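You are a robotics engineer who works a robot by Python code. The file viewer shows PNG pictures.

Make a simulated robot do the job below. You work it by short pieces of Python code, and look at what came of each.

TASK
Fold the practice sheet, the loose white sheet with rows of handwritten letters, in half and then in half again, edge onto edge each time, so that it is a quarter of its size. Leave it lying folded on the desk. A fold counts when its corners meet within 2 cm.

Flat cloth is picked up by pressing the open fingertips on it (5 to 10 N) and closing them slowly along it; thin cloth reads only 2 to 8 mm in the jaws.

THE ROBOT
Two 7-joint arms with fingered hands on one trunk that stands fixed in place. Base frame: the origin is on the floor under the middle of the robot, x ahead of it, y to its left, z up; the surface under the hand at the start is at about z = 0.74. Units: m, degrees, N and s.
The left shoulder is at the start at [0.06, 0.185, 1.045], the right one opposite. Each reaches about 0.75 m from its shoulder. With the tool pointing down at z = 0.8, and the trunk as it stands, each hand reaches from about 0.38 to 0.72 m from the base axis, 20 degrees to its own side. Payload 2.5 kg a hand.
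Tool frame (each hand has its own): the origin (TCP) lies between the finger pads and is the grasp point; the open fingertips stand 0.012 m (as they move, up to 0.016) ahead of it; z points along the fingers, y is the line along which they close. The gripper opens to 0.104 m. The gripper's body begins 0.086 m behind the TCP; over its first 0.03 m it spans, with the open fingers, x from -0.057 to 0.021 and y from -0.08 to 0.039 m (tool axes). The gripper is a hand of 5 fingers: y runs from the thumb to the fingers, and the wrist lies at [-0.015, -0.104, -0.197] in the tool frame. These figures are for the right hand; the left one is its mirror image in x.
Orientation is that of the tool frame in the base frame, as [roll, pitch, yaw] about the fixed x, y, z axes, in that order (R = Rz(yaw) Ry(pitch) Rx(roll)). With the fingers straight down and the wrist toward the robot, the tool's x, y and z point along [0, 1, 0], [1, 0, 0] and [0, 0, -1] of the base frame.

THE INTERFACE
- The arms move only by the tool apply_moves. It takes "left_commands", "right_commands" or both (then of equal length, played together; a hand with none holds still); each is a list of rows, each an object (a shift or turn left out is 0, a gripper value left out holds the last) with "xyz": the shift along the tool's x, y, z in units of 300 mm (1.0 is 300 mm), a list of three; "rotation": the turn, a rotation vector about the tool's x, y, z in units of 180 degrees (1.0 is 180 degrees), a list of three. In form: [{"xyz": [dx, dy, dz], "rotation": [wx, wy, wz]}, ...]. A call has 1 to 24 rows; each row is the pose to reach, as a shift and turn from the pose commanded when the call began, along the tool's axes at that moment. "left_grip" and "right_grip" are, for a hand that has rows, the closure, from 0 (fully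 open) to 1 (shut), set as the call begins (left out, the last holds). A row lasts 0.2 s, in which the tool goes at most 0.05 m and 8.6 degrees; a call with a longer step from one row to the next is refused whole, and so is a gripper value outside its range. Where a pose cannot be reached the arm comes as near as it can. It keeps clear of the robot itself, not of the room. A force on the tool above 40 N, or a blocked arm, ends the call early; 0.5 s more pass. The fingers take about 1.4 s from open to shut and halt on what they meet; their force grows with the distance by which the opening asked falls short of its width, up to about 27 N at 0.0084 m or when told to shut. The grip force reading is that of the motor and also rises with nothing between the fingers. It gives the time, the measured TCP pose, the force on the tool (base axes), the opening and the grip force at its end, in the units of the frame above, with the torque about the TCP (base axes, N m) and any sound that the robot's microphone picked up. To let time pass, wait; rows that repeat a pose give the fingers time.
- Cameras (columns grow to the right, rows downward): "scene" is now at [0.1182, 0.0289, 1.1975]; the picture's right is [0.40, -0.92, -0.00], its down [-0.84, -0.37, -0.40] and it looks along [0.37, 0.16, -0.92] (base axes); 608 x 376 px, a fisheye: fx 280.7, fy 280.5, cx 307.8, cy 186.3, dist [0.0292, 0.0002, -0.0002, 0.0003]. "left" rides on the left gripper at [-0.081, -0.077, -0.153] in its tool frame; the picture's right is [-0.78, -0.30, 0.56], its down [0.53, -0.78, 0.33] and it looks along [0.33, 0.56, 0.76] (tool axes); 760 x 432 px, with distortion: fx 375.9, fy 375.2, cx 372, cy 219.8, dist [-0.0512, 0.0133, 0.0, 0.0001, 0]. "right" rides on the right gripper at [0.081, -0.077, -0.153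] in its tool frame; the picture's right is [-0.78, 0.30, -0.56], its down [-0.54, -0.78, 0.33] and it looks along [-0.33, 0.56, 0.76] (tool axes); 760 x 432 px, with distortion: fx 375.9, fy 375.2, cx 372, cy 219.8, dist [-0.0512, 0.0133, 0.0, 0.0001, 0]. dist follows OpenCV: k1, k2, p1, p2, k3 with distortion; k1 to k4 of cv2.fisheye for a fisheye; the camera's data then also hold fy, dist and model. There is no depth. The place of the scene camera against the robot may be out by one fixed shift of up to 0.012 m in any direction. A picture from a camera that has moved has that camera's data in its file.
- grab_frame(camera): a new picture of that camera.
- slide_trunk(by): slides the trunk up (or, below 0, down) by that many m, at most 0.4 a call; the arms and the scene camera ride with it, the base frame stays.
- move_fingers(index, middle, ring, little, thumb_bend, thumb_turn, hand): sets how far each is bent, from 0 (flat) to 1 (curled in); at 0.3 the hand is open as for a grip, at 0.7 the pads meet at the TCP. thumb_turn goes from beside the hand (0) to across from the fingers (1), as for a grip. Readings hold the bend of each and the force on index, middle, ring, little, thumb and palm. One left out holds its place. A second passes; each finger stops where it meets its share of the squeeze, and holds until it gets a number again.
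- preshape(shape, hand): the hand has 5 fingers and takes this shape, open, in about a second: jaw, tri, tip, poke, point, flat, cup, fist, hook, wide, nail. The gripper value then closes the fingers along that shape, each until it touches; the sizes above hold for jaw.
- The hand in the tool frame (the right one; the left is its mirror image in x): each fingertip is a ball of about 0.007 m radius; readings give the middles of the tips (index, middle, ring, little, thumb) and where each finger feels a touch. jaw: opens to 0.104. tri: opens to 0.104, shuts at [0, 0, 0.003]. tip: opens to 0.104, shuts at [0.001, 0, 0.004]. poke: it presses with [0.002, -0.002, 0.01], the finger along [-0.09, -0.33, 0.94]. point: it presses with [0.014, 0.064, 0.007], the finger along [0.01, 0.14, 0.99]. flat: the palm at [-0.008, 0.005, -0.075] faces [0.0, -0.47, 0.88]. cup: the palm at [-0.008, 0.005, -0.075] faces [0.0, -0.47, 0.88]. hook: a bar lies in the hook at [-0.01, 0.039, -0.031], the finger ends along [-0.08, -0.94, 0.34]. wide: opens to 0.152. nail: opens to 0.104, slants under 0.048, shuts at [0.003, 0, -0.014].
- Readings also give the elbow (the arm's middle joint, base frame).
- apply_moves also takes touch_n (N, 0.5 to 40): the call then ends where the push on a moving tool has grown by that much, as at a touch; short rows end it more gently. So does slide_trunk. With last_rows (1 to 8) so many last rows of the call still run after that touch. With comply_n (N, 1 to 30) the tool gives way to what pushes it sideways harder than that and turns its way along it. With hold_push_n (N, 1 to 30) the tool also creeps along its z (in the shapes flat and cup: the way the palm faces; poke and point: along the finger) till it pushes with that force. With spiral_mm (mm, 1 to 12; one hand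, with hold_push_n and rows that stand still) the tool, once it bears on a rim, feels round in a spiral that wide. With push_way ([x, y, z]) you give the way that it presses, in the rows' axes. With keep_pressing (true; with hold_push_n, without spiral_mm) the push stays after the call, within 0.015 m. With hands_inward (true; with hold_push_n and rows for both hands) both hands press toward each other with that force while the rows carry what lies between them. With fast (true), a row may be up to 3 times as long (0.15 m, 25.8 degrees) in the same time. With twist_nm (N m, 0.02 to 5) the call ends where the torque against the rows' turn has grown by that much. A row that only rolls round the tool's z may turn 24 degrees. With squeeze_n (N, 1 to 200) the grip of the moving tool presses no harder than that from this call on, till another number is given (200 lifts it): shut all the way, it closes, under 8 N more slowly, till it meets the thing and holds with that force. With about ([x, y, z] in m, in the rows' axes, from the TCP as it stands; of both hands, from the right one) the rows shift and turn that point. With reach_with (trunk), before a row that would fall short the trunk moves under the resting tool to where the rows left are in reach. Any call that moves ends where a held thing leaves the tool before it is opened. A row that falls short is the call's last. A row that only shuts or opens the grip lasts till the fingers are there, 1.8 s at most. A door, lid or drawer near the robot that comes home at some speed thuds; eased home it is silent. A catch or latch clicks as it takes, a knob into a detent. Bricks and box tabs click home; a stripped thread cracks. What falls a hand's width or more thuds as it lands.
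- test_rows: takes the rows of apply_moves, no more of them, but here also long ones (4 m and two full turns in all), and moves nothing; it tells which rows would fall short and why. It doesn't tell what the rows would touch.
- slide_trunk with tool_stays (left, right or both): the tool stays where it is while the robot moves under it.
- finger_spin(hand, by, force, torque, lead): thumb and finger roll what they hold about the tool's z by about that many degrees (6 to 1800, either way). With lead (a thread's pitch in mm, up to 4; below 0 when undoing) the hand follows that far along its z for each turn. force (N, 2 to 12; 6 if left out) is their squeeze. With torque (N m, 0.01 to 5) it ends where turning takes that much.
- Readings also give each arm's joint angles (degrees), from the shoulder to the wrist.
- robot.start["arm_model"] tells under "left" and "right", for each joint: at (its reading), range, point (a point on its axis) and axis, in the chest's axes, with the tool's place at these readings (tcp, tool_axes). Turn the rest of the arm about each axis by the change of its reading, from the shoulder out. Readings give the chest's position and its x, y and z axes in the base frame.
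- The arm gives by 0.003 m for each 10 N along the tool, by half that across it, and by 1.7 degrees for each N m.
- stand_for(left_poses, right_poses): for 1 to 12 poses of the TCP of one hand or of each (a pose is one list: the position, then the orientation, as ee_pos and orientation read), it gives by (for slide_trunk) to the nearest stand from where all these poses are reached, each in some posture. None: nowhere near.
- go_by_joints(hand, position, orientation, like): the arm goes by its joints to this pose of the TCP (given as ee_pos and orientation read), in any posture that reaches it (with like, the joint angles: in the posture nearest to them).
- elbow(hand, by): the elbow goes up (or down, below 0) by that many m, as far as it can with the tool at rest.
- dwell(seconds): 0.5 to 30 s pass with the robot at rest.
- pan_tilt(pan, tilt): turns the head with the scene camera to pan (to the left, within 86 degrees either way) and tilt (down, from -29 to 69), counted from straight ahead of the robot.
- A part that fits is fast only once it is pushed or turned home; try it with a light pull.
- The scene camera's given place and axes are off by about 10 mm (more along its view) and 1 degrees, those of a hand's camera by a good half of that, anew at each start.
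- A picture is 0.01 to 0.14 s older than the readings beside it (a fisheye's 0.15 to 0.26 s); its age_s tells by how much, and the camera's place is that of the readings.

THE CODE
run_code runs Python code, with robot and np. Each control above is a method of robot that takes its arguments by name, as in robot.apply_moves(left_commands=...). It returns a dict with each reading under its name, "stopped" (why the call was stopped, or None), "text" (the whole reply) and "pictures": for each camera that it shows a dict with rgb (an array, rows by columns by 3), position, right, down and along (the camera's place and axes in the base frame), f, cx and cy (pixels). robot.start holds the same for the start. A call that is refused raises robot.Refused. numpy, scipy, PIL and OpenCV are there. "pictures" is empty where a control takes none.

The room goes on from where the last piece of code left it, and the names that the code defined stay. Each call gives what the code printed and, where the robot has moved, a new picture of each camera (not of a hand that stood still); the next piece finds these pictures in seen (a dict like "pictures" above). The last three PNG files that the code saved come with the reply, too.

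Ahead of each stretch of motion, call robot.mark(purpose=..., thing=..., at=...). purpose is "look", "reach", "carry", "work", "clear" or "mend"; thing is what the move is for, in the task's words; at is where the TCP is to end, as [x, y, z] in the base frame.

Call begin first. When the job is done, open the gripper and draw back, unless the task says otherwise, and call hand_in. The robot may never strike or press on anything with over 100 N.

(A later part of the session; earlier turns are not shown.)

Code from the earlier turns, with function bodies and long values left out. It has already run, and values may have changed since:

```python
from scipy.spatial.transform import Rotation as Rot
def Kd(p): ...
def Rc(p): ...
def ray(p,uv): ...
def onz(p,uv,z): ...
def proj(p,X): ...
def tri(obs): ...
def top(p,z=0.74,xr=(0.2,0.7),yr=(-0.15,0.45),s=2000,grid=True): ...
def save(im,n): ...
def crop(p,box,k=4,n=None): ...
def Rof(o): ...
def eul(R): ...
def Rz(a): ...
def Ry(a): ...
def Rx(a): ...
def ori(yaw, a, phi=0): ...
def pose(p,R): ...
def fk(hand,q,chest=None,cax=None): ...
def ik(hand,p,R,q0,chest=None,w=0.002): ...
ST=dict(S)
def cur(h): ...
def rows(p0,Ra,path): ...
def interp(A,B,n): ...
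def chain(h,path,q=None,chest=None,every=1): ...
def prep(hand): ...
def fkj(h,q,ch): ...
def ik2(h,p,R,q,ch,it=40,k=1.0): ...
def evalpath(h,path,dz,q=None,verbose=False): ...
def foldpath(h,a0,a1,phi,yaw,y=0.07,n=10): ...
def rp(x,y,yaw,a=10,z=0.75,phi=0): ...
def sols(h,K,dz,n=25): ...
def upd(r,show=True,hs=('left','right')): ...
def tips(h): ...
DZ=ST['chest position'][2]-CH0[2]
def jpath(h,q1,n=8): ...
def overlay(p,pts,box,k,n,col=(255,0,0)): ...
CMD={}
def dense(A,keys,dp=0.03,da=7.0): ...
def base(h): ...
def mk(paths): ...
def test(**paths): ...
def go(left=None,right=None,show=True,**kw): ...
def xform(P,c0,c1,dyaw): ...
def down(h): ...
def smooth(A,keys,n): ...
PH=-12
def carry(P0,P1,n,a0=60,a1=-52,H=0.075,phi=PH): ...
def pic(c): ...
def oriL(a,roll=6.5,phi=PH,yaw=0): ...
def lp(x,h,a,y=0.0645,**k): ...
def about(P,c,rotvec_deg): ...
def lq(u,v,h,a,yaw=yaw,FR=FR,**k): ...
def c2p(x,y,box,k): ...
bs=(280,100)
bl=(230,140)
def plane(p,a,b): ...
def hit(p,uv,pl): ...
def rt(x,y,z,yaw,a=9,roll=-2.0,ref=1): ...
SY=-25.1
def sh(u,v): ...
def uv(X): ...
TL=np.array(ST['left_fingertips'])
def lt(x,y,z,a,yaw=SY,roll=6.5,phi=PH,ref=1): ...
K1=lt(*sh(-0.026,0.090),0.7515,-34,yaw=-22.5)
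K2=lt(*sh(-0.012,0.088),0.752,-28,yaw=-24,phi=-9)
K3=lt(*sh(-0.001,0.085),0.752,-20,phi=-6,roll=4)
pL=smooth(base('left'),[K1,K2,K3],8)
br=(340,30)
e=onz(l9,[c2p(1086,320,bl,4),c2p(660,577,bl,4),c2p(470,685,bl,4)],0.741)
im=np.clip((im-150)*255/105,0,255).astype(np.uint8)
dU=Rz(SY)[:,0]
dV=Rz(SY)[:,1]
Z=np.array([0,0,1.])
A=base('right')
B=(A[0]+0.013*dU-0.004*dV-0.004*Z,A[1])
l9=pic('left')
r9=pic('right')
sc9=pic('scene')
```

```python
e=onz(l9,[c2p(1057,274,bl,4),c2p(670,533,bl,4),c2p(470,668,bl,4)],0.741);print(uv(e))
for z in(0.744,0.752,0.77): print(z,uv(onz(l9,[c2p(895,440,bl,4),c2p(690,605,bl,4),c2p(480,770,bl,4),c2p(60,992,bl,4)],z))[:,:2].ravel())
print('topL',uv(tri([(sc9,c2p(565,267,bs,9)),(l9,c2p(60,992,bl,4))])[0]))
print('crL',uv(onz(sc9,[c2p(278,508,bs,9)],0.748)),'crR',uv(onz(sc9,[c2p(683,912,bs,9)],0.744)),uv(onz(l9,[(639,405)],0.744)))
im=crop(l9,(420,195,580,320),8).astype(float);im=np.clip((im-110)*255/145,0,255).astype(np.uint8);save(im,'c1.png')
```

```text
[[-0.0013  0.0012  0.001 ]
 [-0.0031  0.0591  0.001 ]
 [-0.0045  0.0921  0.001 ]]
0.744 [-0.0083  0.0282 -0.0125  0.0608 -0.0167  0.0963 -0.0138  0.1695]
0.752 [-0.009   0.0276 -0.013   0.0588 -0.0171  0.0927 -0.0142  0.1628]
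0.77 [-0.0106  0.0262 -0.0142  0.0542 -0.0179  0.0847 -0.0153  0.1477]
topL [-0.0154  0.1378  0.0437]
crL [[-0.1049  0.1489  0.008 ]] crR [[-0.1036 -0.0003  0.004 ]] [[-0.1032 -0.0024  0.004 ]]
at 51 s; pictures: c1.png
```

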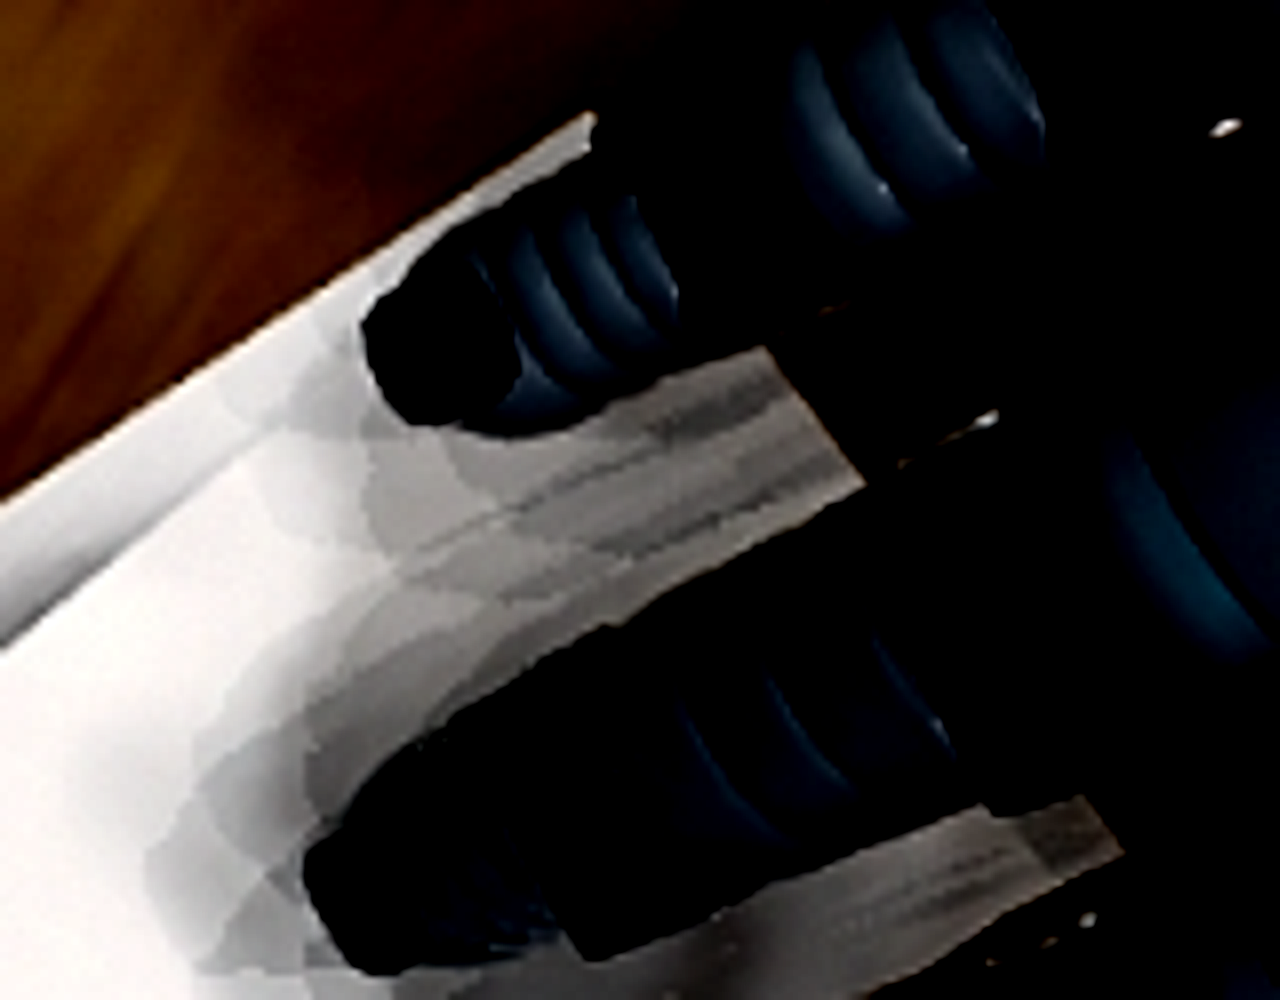

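```python
TL=np.array([[-0.0062,0.0025,0.0042],[0.0112,0.003,0.004],[0.028,-0.0009,0.0013],[0.0433,0.0014,-0.0117],[0.001,-0.009,0.0035]])
def dab(u,v,h,a=-14,yaw=None): return lt(*sh(u,v),0.74+h,a,yaw=SY+1.5 if yaw is None else yaw,roll=3,phi=-4)
K=dab(-0.100,0.092,0.008);print(uv(K[0]+TL@K[1].T))
A=base('right');RB=(A[0]-0.0105*Z,A[1])
pL=smooth(base('left'),[dab(-0.003,0.085,0.03,-19),dab(-0.04,0.088,0.05,-16),dab(-0.09,0.092,0.04),dab(-0.100,0.092,0.014)],14)
test(left=pL)
robot.mark(purpose='work',thing='crease of the first fold',at=[float(v) for v in K[0]])
r=go(right=interp(A,RB,3));print(uv(tips('right')))
r=go(left=pL[:5],show=False)
r=go(left=pL[5:],left_grip=1.0,squeeze_n=20);print(uv(tips('left')))
r=go(left=[base('left')]*8,hold_push_n=12,push_way=down('left'));print(uv(tips('left')),ST['right_wrist_force'],ST.get('left_touch'))
l9=pic('left');r9=pic('right');sc9=pic('scene')
crop(sc9,(280,100,420,210),9,'c2.png');crop(r9,(280,0,520,210),5,'c3.png');
```

```text
[[-0.1007  0.0747  0.0093]
 [-0.1     0.092   0.008 ]
 [-0.103   0.1091  0.0102]
 [-0.0975  0.1252  0.021 ]
 [-0.1116  0.0822  0.0122]]
every row is in reach
left fingertips at the last pose, as now bent (base frame): [[0.391, 0.084, 0.757], [0.398, 0.1, 0.757], [0.404, 0.115, 0.758], [0.415, 0.128, 0.768], [0.364, 0.109, 0.765]]
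stopped: None t 52.1 chest [0.0034, -0.0014, 1.1683]
right [0.3739, -0.0476, 0.7108] [170.0, 2.4, 154.9] F [-1.3, -1.3, 5.5] w 0.1648 g 0.1 ff [0.1, 0.0, 0.0, 0.0, 0.0, 0.0] q [21.3, 40.0, -59.5, 95.6, -119.4, 30.4, 148.4]
[[-0.0739  0.0343  0.0067]
 [-0.0519  0.0462  0.0069]
 [-0.032   0.0343  0.0066]
 [-0.0106  0.014   0.0202]
 [-0.1723 -0.1118  0.0455]]
stopped: None t 55.9 chest [0.0034, -0.0005, 1.1697]
left [0.3945, 0.0892, 0.7632] [-165.7, 4.7, 64.6] F [1.2, -0.6, 2.0] w 0.0002 g 19.8 ff [0.0, 0.0, 0.0, 0.1, 0.0, 0.0] q [21.9, 29.7, -41.2, 103.7, 34.1, -76.5, 18.7]
[[-0.102   0.0717  0.0211]
 [-0.1003  0.0901  0.0183]
 [-0.1003  0.1071  0.0197]
 [-0.0953  0.1221  0.0307]
 [-0.0962  0.081   0.0226]]
stopped: None t 57.7 chest [0.0012, 0.0001, 1.1694]
left [0.3938, 0.0902, 0.7511] [-165.8, 4.7, 64.6] F [-0.6, 0.5, 11.4] w 0.0002 g 20.0 ff [0.0, 0.0, 0.1, 0.1, 0.0, 0.1] q [21.2, 29.1, -41.7, 101.3, 33.3, -74.2, 17.8]
[[-0.1045  0.0729  0.0099]
 [-0.1017  0.0912  0.008 ]
 [-0.1028  0.1066  0.0094]
 [-0.0982  0.1235  0.0189]
 [-0.0982  0.0808  0.011 ]] [0.4, -0.4, 4.6] [[-0.0007, 0.0053, 0.0117], None, None, None, None]
at 58 s; pictures: scene, right, left, c2.png, c3.png
```

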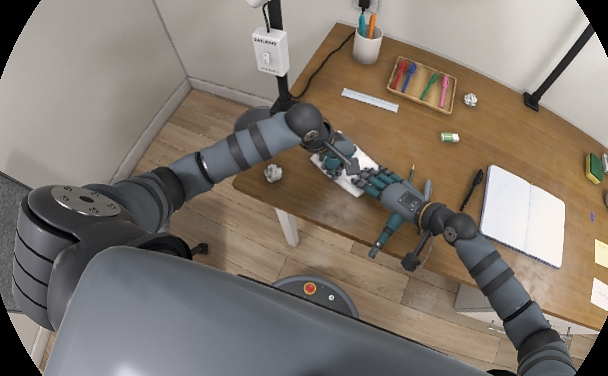

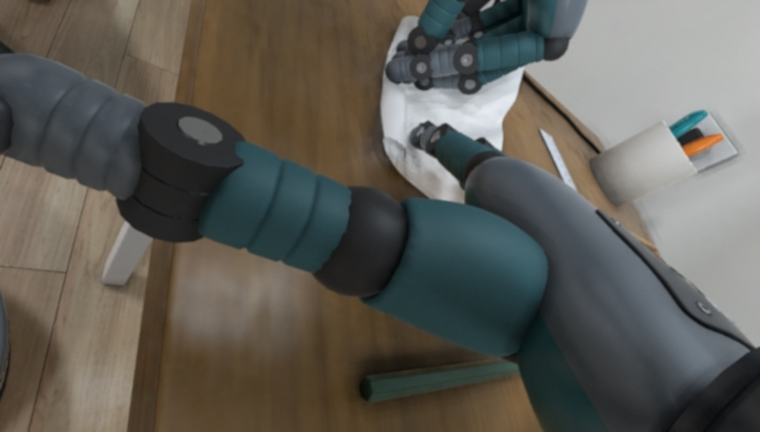

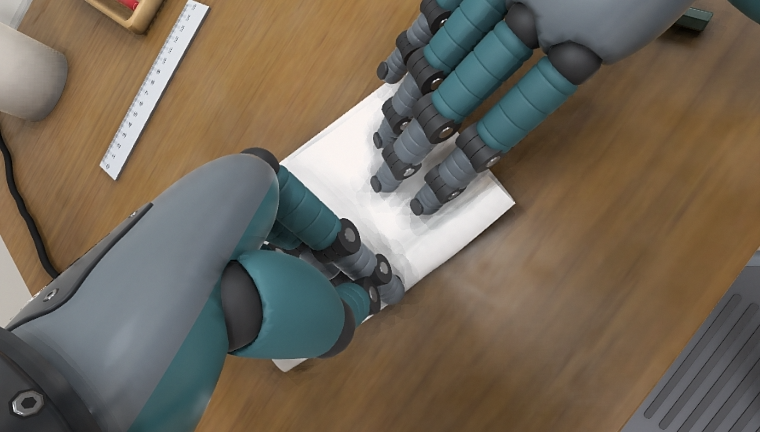

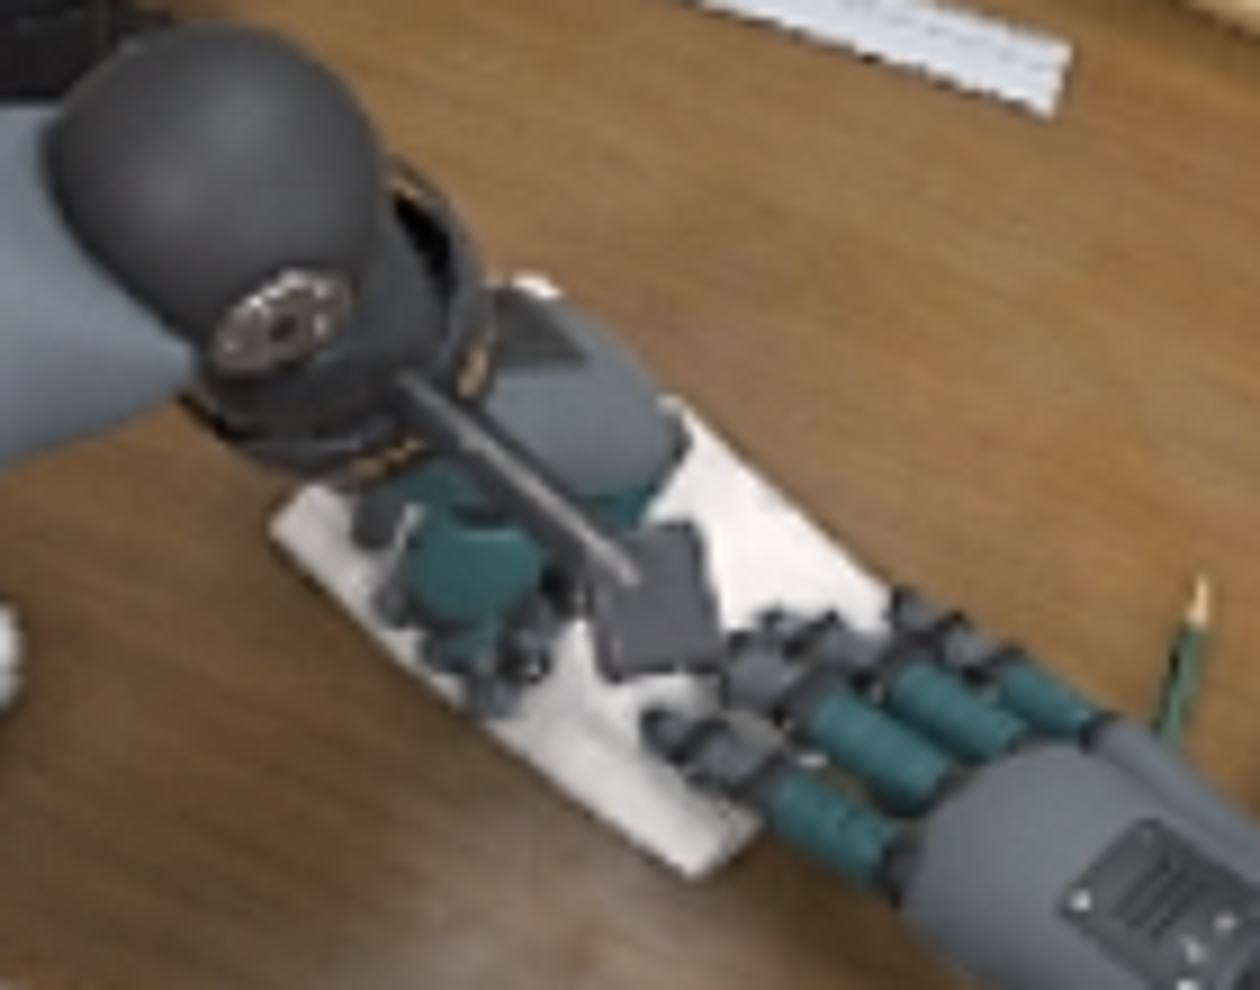

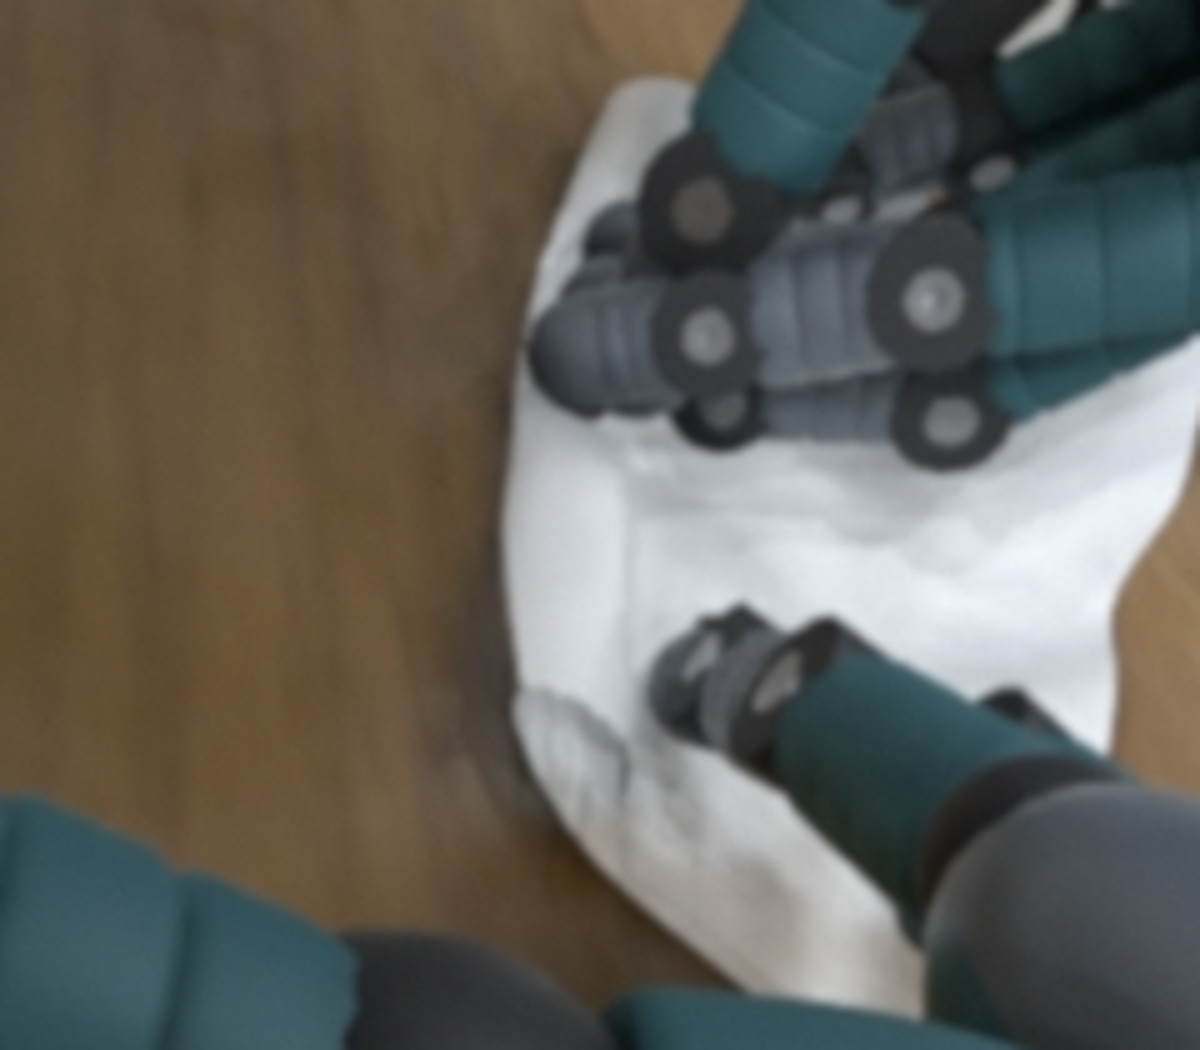

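```python
def cmd_est(h,verbose=True):
    t=robot.test_rows(**{h+'_commands':[{'xyz':[0,0,0]}]})
    X=np.array(t[h+' fingertips at the last pose, as now bent (base frame)']);d=(X-tips(h))[:3].mean(0)
    if verbose: print('cmd offset',h,d)
    p,R=cur(h);CMD[h]=(p+d,R);return CMD[h]
cmd_est('left')
TL=np.array(ST['left_fingertips']);print(TL)
def press(u,v,hop=0.024,n=6,F=12,a=-14,yaw=None,hold=5,via=None):
    A=base('left');T=dab(u,v,0.0135,a,yaw)
    up=(A[0]+np.array([0,0,0.74+hop-(A[0]+A[1]@TL[1])[2]]),A[1])
    k1=interp(up,dab(u,v,hop,a,yaw),5)
    keys=[k1[0]]+(via or [])+[k1[3],T]
    go(left=smooth(A,keys,n),show=False)
    r=go(left=[base('left')]*hold,hold_push_n=F,push_way=down('left'));print(uv(tips('left')))
    cmd_est('left');return r
r=press(-0.103,0.125,hop=0.028,n=7,hold=6)
l9=pic('left');r9=pic('right');sc9=pic('scene')
crop(l9,(230,40,600,400),3,'c1.png');crop(r9,(280,0,560,210),5,'c3.png');
```

```text
cmd offset left [-0.0013 -0.0003 -0.0054]
[[-0.0065 -0.0018  0.0023]
 [ 0.0119  0.0009  0.002 ]
 [ 0.0272 -0.0009 -0.0003]
 [ 0.0433  0.0008 -0.0119]
 [ 0.0014  0.0038 -0.001 ]]
stopped: None t 63.2 chest [0.0005, -0.0, 1.1691]
left [0.408, 0.1227, 0.7504] [-166.0, 4.5, 64.7] F [-0.4, 0.1, 11.8] w 0.0002 g 20.2 ff [0.1, 0.0, 0.0, 0.0, 0.0, 0.1] q [22.0, 32.4, -38.9, 98.3, 38.0, -71.9, 12.7]
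[[-0.1053  0.1065  0.0086]
 [-0.1039  0.1258  0.0078]
 [-0.1045  0.1431  0.0082]
 [-0.098   0.1589  0.0184]
 [-0.0981  0.1153  0.0103]]
cmd offset left [ 0.     -0.0002 -0.0055]
at 64 s; pictures: scene, left, c1.png, c3.png
```

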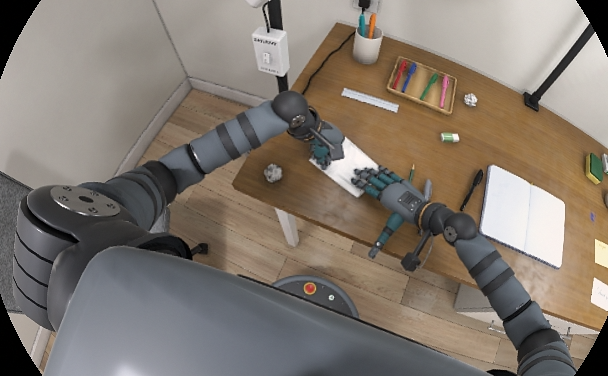

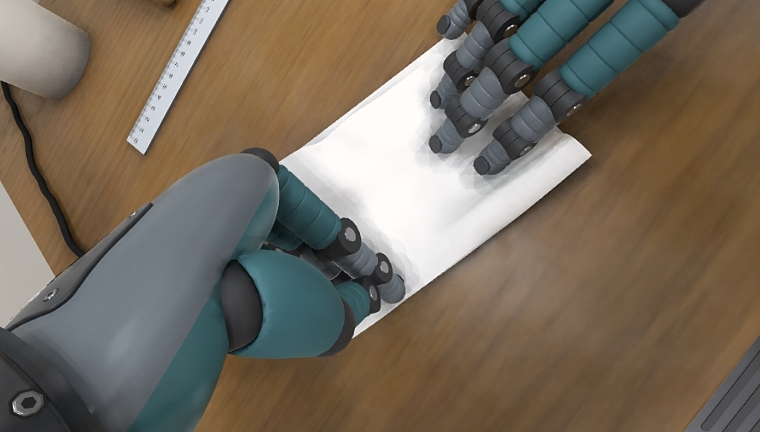

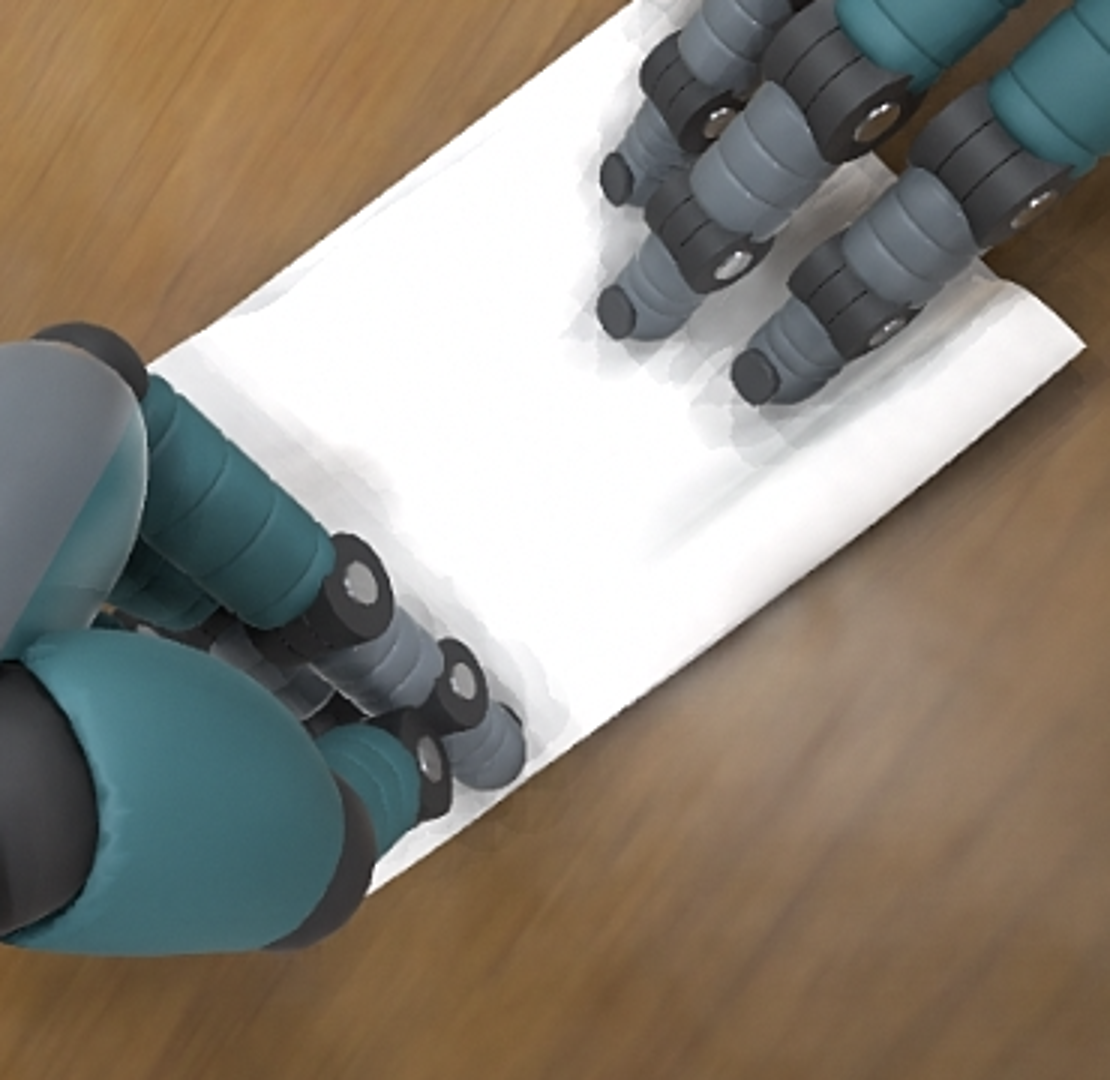

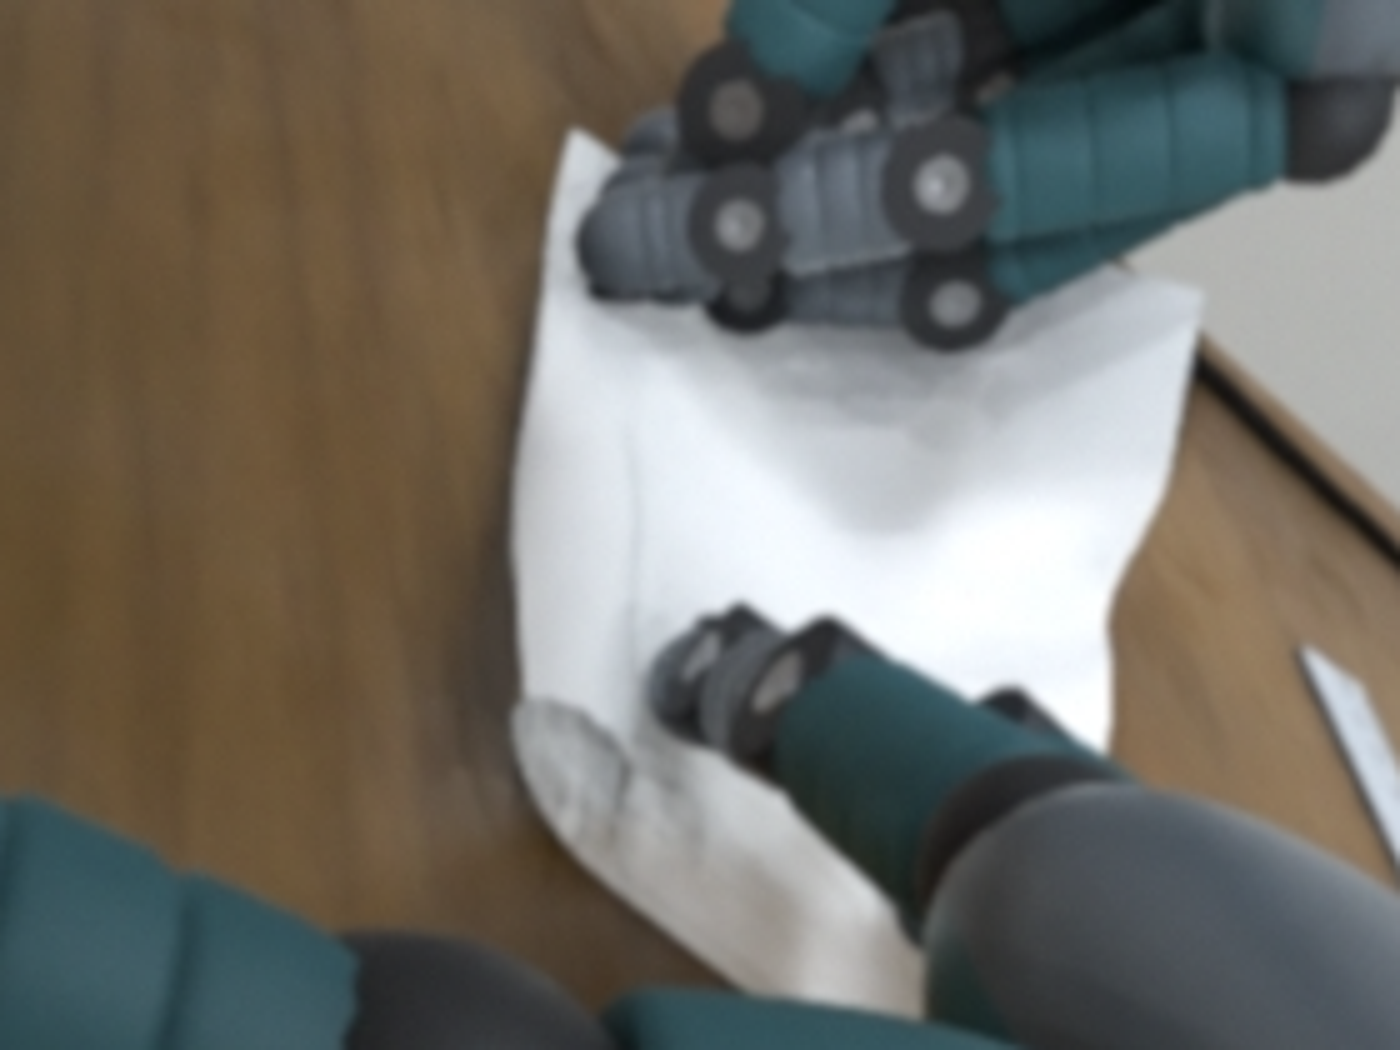

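```python
bl2=(230,40)
pts=[c2p(370,895,bl2,3),c2p(560,755,bl2,3),c2p(720,640,bl2,3),c2p(900,500,bl2,3),c2p(1087,347,bl2,3)]
for z in(0.741,0.75): print(uv(onz(l9,pts,z)))
print('crR',uv(tri([(l9,pts[-1]),(r9,c2p(515,705,(280,0),5))])[0]),'crL',uv(onz(r9,[c2p(573,127,(280,0),5)],0.741)))
print('far edge',uv(onz(l9,[c2p(632,2,bl2,3),c2p(400,180,bl2,3),c2p(215,322,bl2,3)],0.741)))
cmd_est('right')
def ri(u,v,h,yaw=67,a=5,roll=-12): return rt(*sh(u,v),0.74+h,yaw,a=a,roll=roll,ref=0)
pR=smooth(base('right'),[rt(*sh(-0.076,0.035),0.760,65,ref=0),ri(-0.095,0.055,0.028,roll=-8),ri(-0.104,0.065,0.022),ri(-0.104,0.066,0.012)],9)
stroke=interp(pR[-1],ri(-0.102,0.0,0.012),10)
test(right=pR+stroke)
q,E,M,J=evalpath('right',pR+stroke,DZ);print(q,M.round())
K=ri(-0.104,0.066,0.007);print(uv(K[0]+np.array(ST['right_fingertips'])@K[1].T))
```

```text
[[-0.1174  0.1383  0.001 ]
 [-0.1125  0.0964  0.001 ]
 [-0.1093  0.0644  0.001 ]
 [-0.1047  0.0302  0.001 ]
 [-0.0993 -0.0038  0.001 ]]
[[-0.1185  0.1338  0.01  ]
 [-0.1139  0.094   0.01  ]
 [-0.1108  0.0636  0.01  ]
 [-0.1064  0.031   0.01  ]
 [-0.1014 -0.0013  0.01  ]]
crR [-0.1008 -0.0025  0.0055] crL [[-0.1183  0.1345  0.001 ]]
far edge [[-0.0009  0.018   0.001 ]
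 [-0.0016  0.0714  0.001 ]
 [-0.0019  0.1188  0.001 ]]
cmd offset right [-0.0008 -0.0006 -0.0039]
every row is in reach
right fingertips at the last pose, as now bent (base frame): [[0.36, 0.02, 0.754], [0.385, 0.023, 0.757], [0.399, 0.004, 0.761], [0.409, -0.021, 0.78], [0.208, -0.069, 0.791]]
[ -10.9277   16.4283  -15.9175  110.2275 -141.2278   59.4393  122.3358] [33. 36. 35. 30. 24. 19. 15. 13. 14. 14. 15. 16. 17. 18. 19. 20. 21. 22. 23.]
[[-0.1054  0.0678  0.0086]
 [-0.0833  0.0799  0.0112]
 [-0.0636  0.0693  0.0152]
 [-0.0443  0.0503  0.0339]
 [-0.2056 -0.0782  0.0424]]
at 66 s; pictures: scene
```

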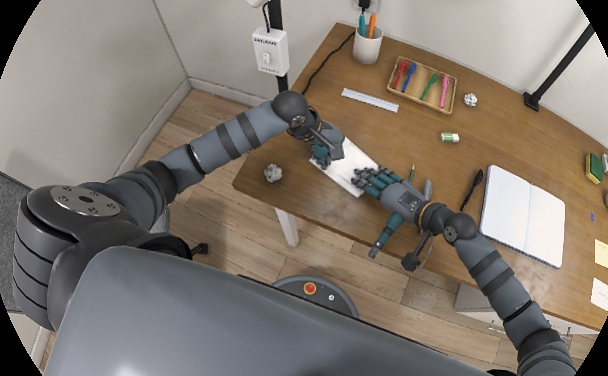

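```python
overlay(l9,np.r_[tips('left'),tips('right')],(330,60,600,340),4,'c1.png')
```

```text
at 66 s; pictures: c1.png
```

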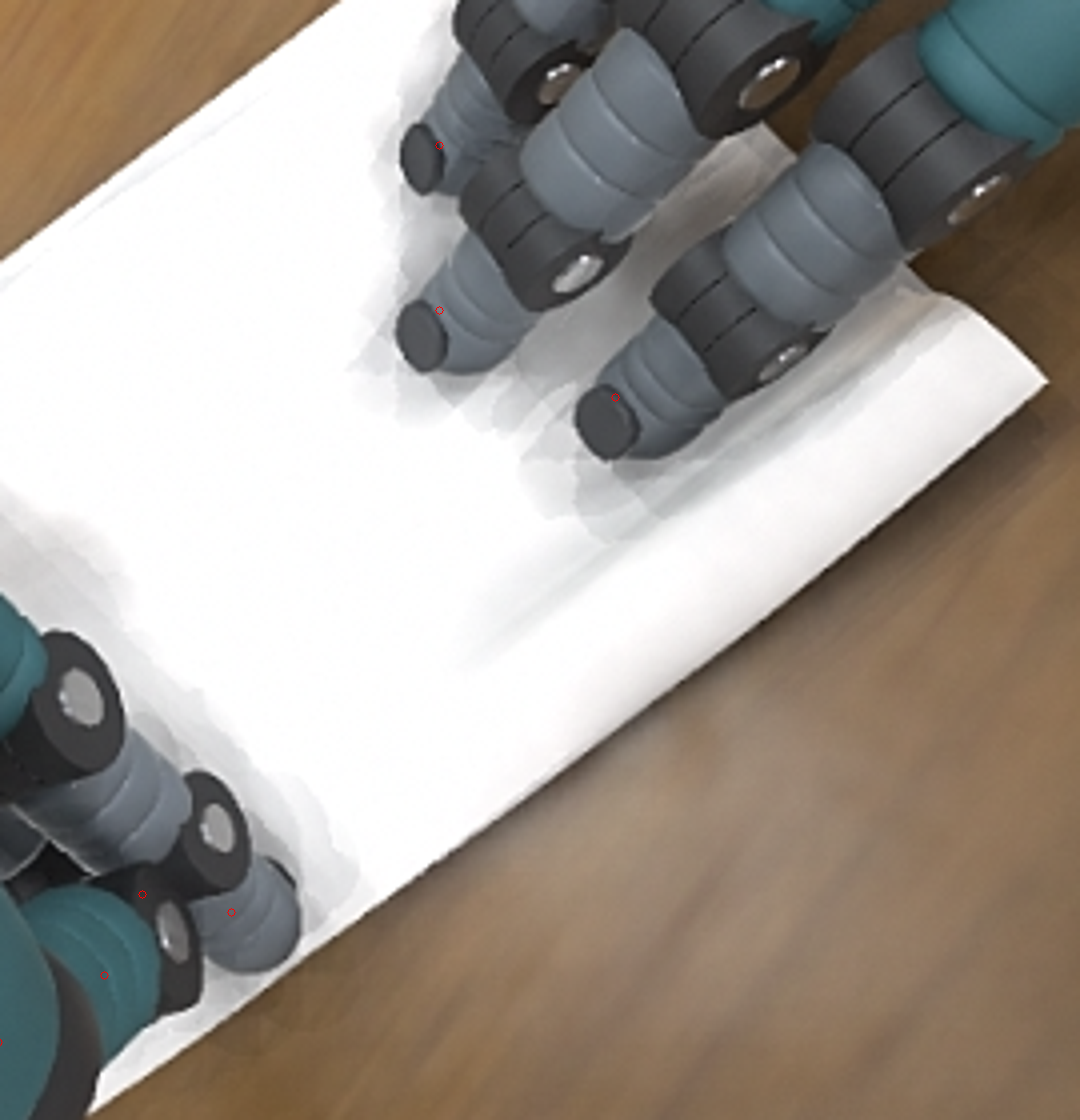

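```python
def fixL(p):
    p=dict(p);p['cx']+=5;p['cy']+=3;return p
def pic(c):
    p=robot.grab_frame(camera=c)['pictures'][c];return fixL(p) if c=='left' else p
pR=smooth(base('right'),[rt(*sh(-0.076,0.035),0.760,65,ref=0),ri(-0.094,0.055,0.028,roll=-8),ri(-0.1025,0.065,0.022),ri(-0.1025,0.066,0.011)],9)
robot.mark(purpose='work',thing='crease of the first fold',at=[float(v) for v in ri(-0.098,0.005,0.008)[0]])
r=go(right=pR);print(uv(tips('right')))
A=base('right');B=(A[0]+0.0045*dU-0.060*dV,A[1])
r=go(right=[A]*4+interp(A,B,10)+[B],hold_push_n=6,push_way=down('right'));print(uv(tips('right')),ST['left_wrist_force'])
cmd_est('right')
l9=pic('left');r9=pic('right');sc9=pic('scene')
crop(l9,(230,0,660,400),3,'c1.png');crop(r9,(280,0,600,210),4,'c3.png');
```

```text
stopped: stopped in row 5 (right hand): the held thing left the tool; the commanded pose is now the measured one t 67.1 chest [0.0033, -0.0008, 1.1695]
right [0.3709, -0.0411, 0.7357] [173.2, 2.5, 155.8] F [-0.3, 0.8, 0.0] w 0.1647 g 0.0 ff [0.1, 0.0, 0.0, 0.0, 0.0, 0.1] q [23.7, 40.3, -59.1, 102.1, -126.4, 38.7, 157.9]
[[-0.0809  0.0385  0.0255]
 [-0.0586  0.0521  0.0252]
 [-0.0394  0.0392  0.0256]
 [-0.0171  0.0219  0.0413]
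 [-0.1772 -0.1044  0.0733]]
stopped: None t 70.6 chest [0.0016, 0.0002, 1.1683]
right [0.3511, -0.0942, 0.7147] [171.7, 2.8, 155.7] F [0.4, 1.8, 5.7] w 0.1646 g 2.3 ff [2.8, 0.6, 2.5, 0.0, 0.0, 0.0] q [18.9, 49.7, -59.4, 100.9, -113.2, 28.4, 143.7]
[[-0.0764 -0.0188  0.0067]
 [-0.0558 -0.0054  0.0073]
 [-0.0338 -0.0182  0.0049]
 [-0.0127 -0.0358  0.0224]
 [-0.173  -0.1628  0.0503]] [-0.5, 0.6, 5.6]
cmd offset right [-0.0008 -0.0012 -0.0063]
at 71 s; pictures: scene, right, c1.png, c3.png
```

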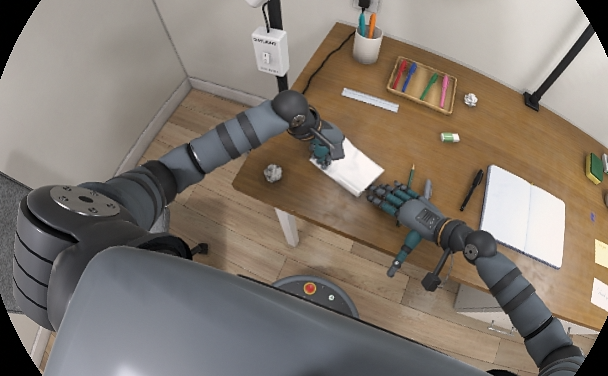

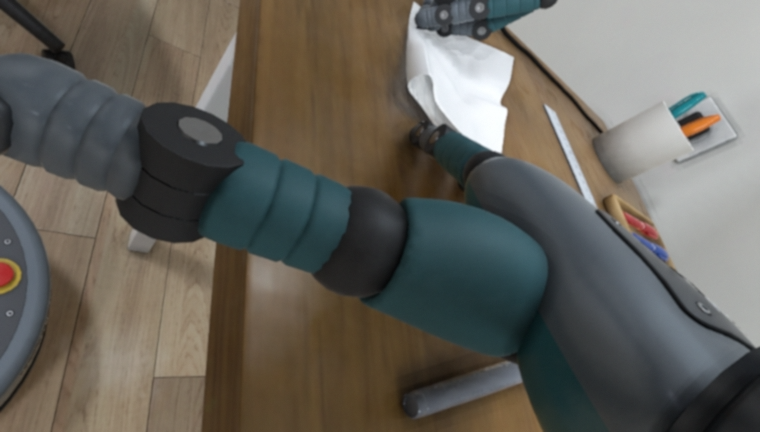

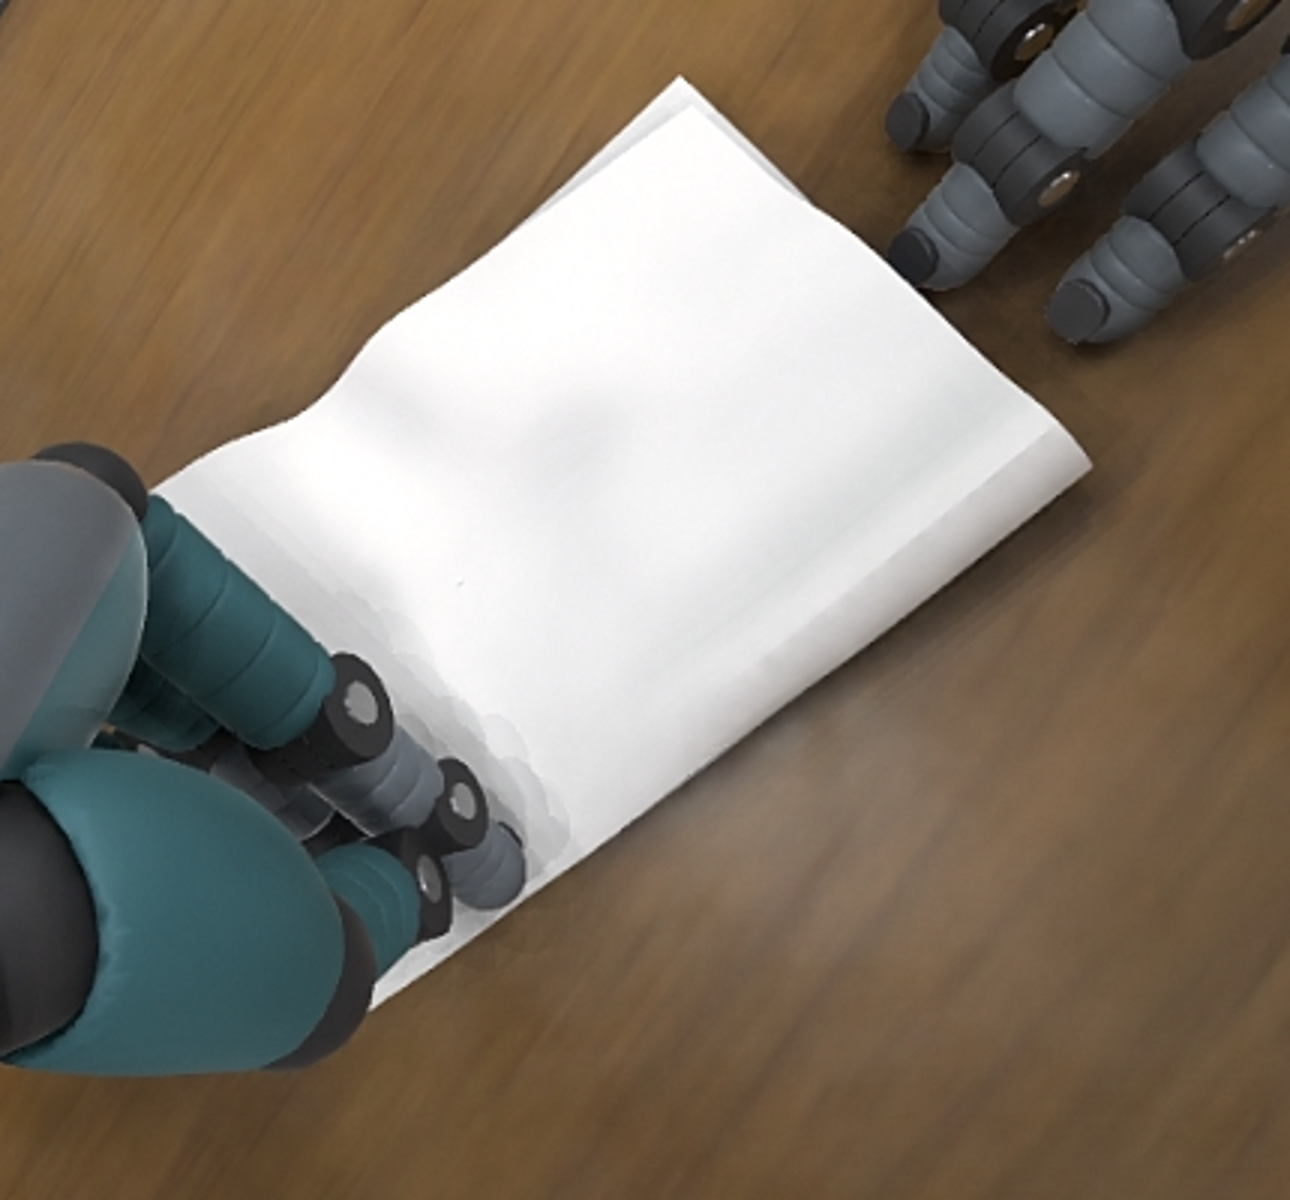

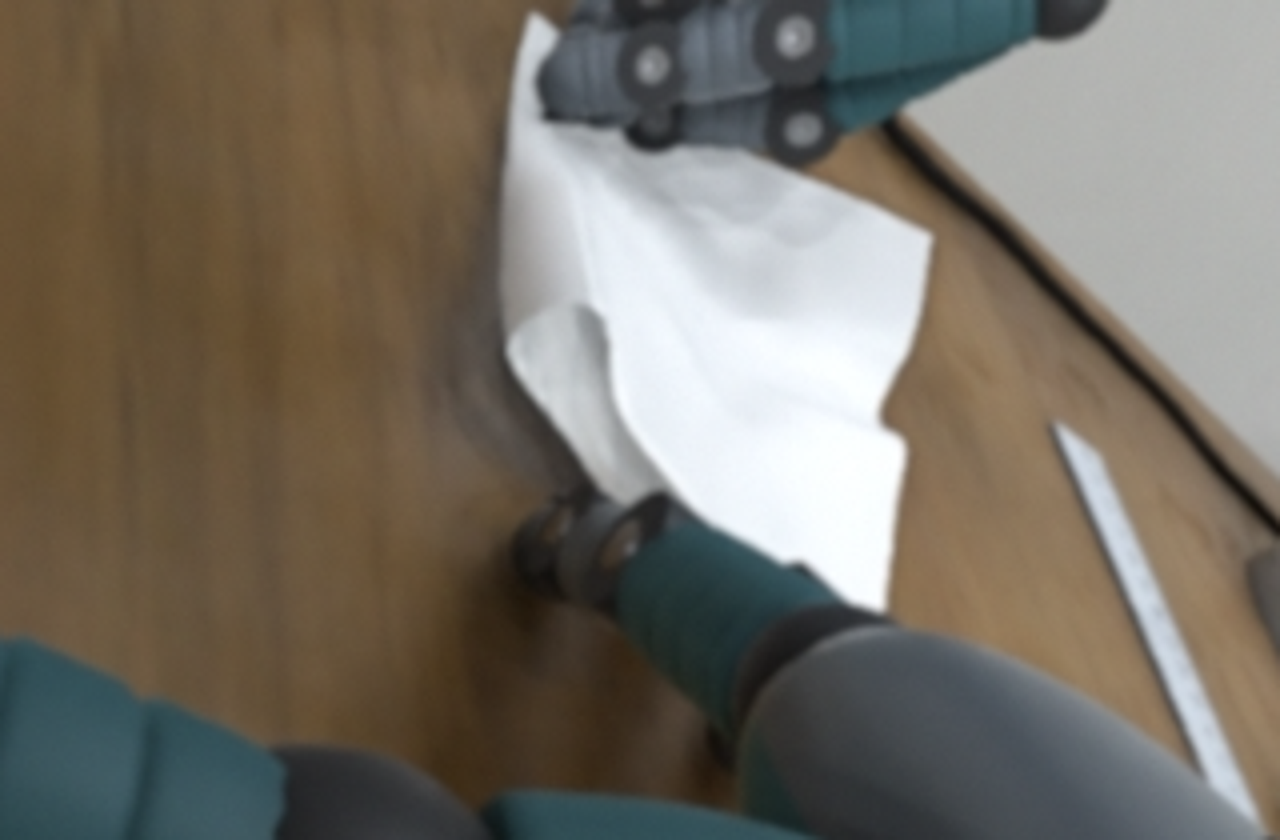

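```python
import re
def go2(left=None,right=None,show=True,**kw):
    paths={h:list(p) for h,p in(('left',left),('right',right)) if p is not None}
    for attempt in range(3):
        r=go(show=show,**paths,**kw)
        if not r['stopped']: return r
        if 'left the tool' not in r['stopped']: raise RuntimeError(r['stopped'])
        new={}
        for h,p in paths.items():
            c=cur(h)[0];i=int(np.argmin([np.linalg.norm(k[0]-c)+0.1*Rot.from_matrix(k[1].T@cur(h)[1]).magnitude() for k in p]))
            rest=p[min(i+1,len(p)-1):];new[h]=dense(cur(h),rest[:1],dp=0.04,da=8)+rest[1:]
        paths=new;kw={k:v for k,v in kw.items() if not k.endswith('_grip')}
    raise RuntimeError('stopped thrice')
bl3=(230,0)
print(uv(onz(l9,[c2p(375,1010,bl3,3),c2p(600,845,bl3,3),c2p(800,695,bl3,3)],0.742)),uv(tri([(l9,c2p(1092,466,bl3,3)),(r9,c2p(505,350,(280,0),4))])[0]))
pR=smooth(base('right'),[rt(*sh(-0.078,-0.02),0.762,65,ref=0),ri(-0.092,0.0,0.04,roll=-6),ri(-0.101,0.05,0.036,roll=-11),ri(-0.1025,0.068,0.022),ri(-0.1025,0.069,0.012)],12)
test(right=pR)
robot.mark(purpose='work',thing='crease of the first fold',at=[float(v) for v in ri(-0.098,0.005,0.008)[0]])
r=go2(right=pR);print(uv(tips('right')))
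```

```text
[[-0.1132  0.14    0.002 ]
 [-0.1078  0.0904  0.002 ]
 [-0.1031  0.0504  0.002 ]] [-0.0988 -0.001   0.0099]
every row is in reach
right fingertips at the last pose, as now bent (base frame): [[0.389, 0.084, 0.754], [0.413, 0.084, 0.753], [0.428, 0.065, 0.758], [0.437, 0.041, 0.778], [0.236, -0.005, 0.789]]
stopped: None t 76.3 chest [0.0019, 0.0004, 1.1679]
right [0.3676, -0.0081, 0.7271] [176.4, 11.6, 157.5] F [-0.3, 0.0, 0.9] w 0.1647 g 0.0 ff [0.0, 0.1, 0.0, 0.1, 0.0, 0.0] q [9.1, 24.3, -43.9, 104.0, -148.9, 51.6, 151.4]
[[-0.104   0.0692  0.0093]
 [-0.0829  0.0816  0.0128]
 [-0.0627  0.0737  0.0203]
 [-0.0434  0.0538  0.0363]
 [-0.2042 -0.075   0.049 ]]
at 76 s; pictures: scene, right
```

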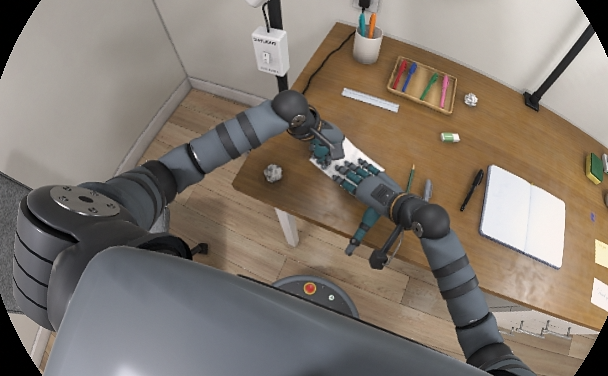

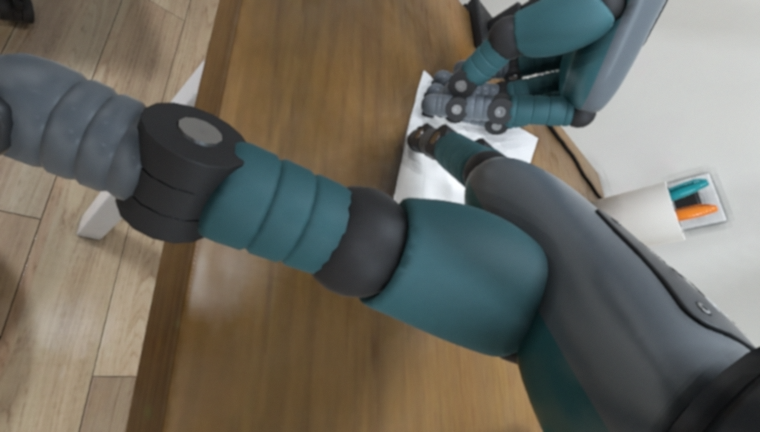

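```python
cmd_est('left')
r=go(left=[base('left')]*3,hold_push_n=14,push_way=down('left'),keep_pressing=True)
A=base('right');B=(A[0]+0.007*dU-0.064*dV,A[1])
r=go(right=[A]*3+interp(A,B,11)+[B],hold_push_n=6,push_way=down('right'));print(uv(tips('right')),ST['left_wrist_force'])
cmd_est('right')
l9=pic('left');r9=pic('right');sc9=pic('scene')
crop(l9,(230,0,660,400),3,'c1.png');crop(r9,(280,0,600,210),4,'c3.png');
```

```text
cmd offset left [-0.0002  0.0009 -0.0017]
stopped: None t 79.2 chest [0.0015, -0.0016, 1.169]
left [0.411, 0.1227, 0.7507] [-166.2, 4.5, 64.6] F [-2.1, -0.2, 14.0] w 0.0002 g 20.1 ff [0.0, 0.0, 0.0, 0.1, 0.0, 0.0] q [22.2, 32.2, -38.9, 98.0, 38.0, -71.7, 12.6]
stopped: None t 82.8 chest [0.0014, -0.0019, 1.1689]
right [0.3496, -0.0678, 0.7215] [174.8, 11.6, 156.7] F [3.4, 0.4, 8.2] w 0.1633 g 4.3 ff [7.8, 0.0, 0.1, 0.1, 0.0, 0.1] q [2.6, 36.0, -39.4, 108.0, -139.2, 43.6, 145.6]
[[-0.096   0.0064  0.0044]
 [-0.0726  0.0208  0.0097]
 [-0.0528  0.0109  0.0172]
 [-0.0337 -0.0096  0.0327]
 [-0.1955 -0.1374  0.042 ]] [-1.9, 0.6, 13.8]
cmd offset right [-0.0034 -0.0007 -0.0071]
at 83 s; pictures: scene, right, c1.png, c3.png
```

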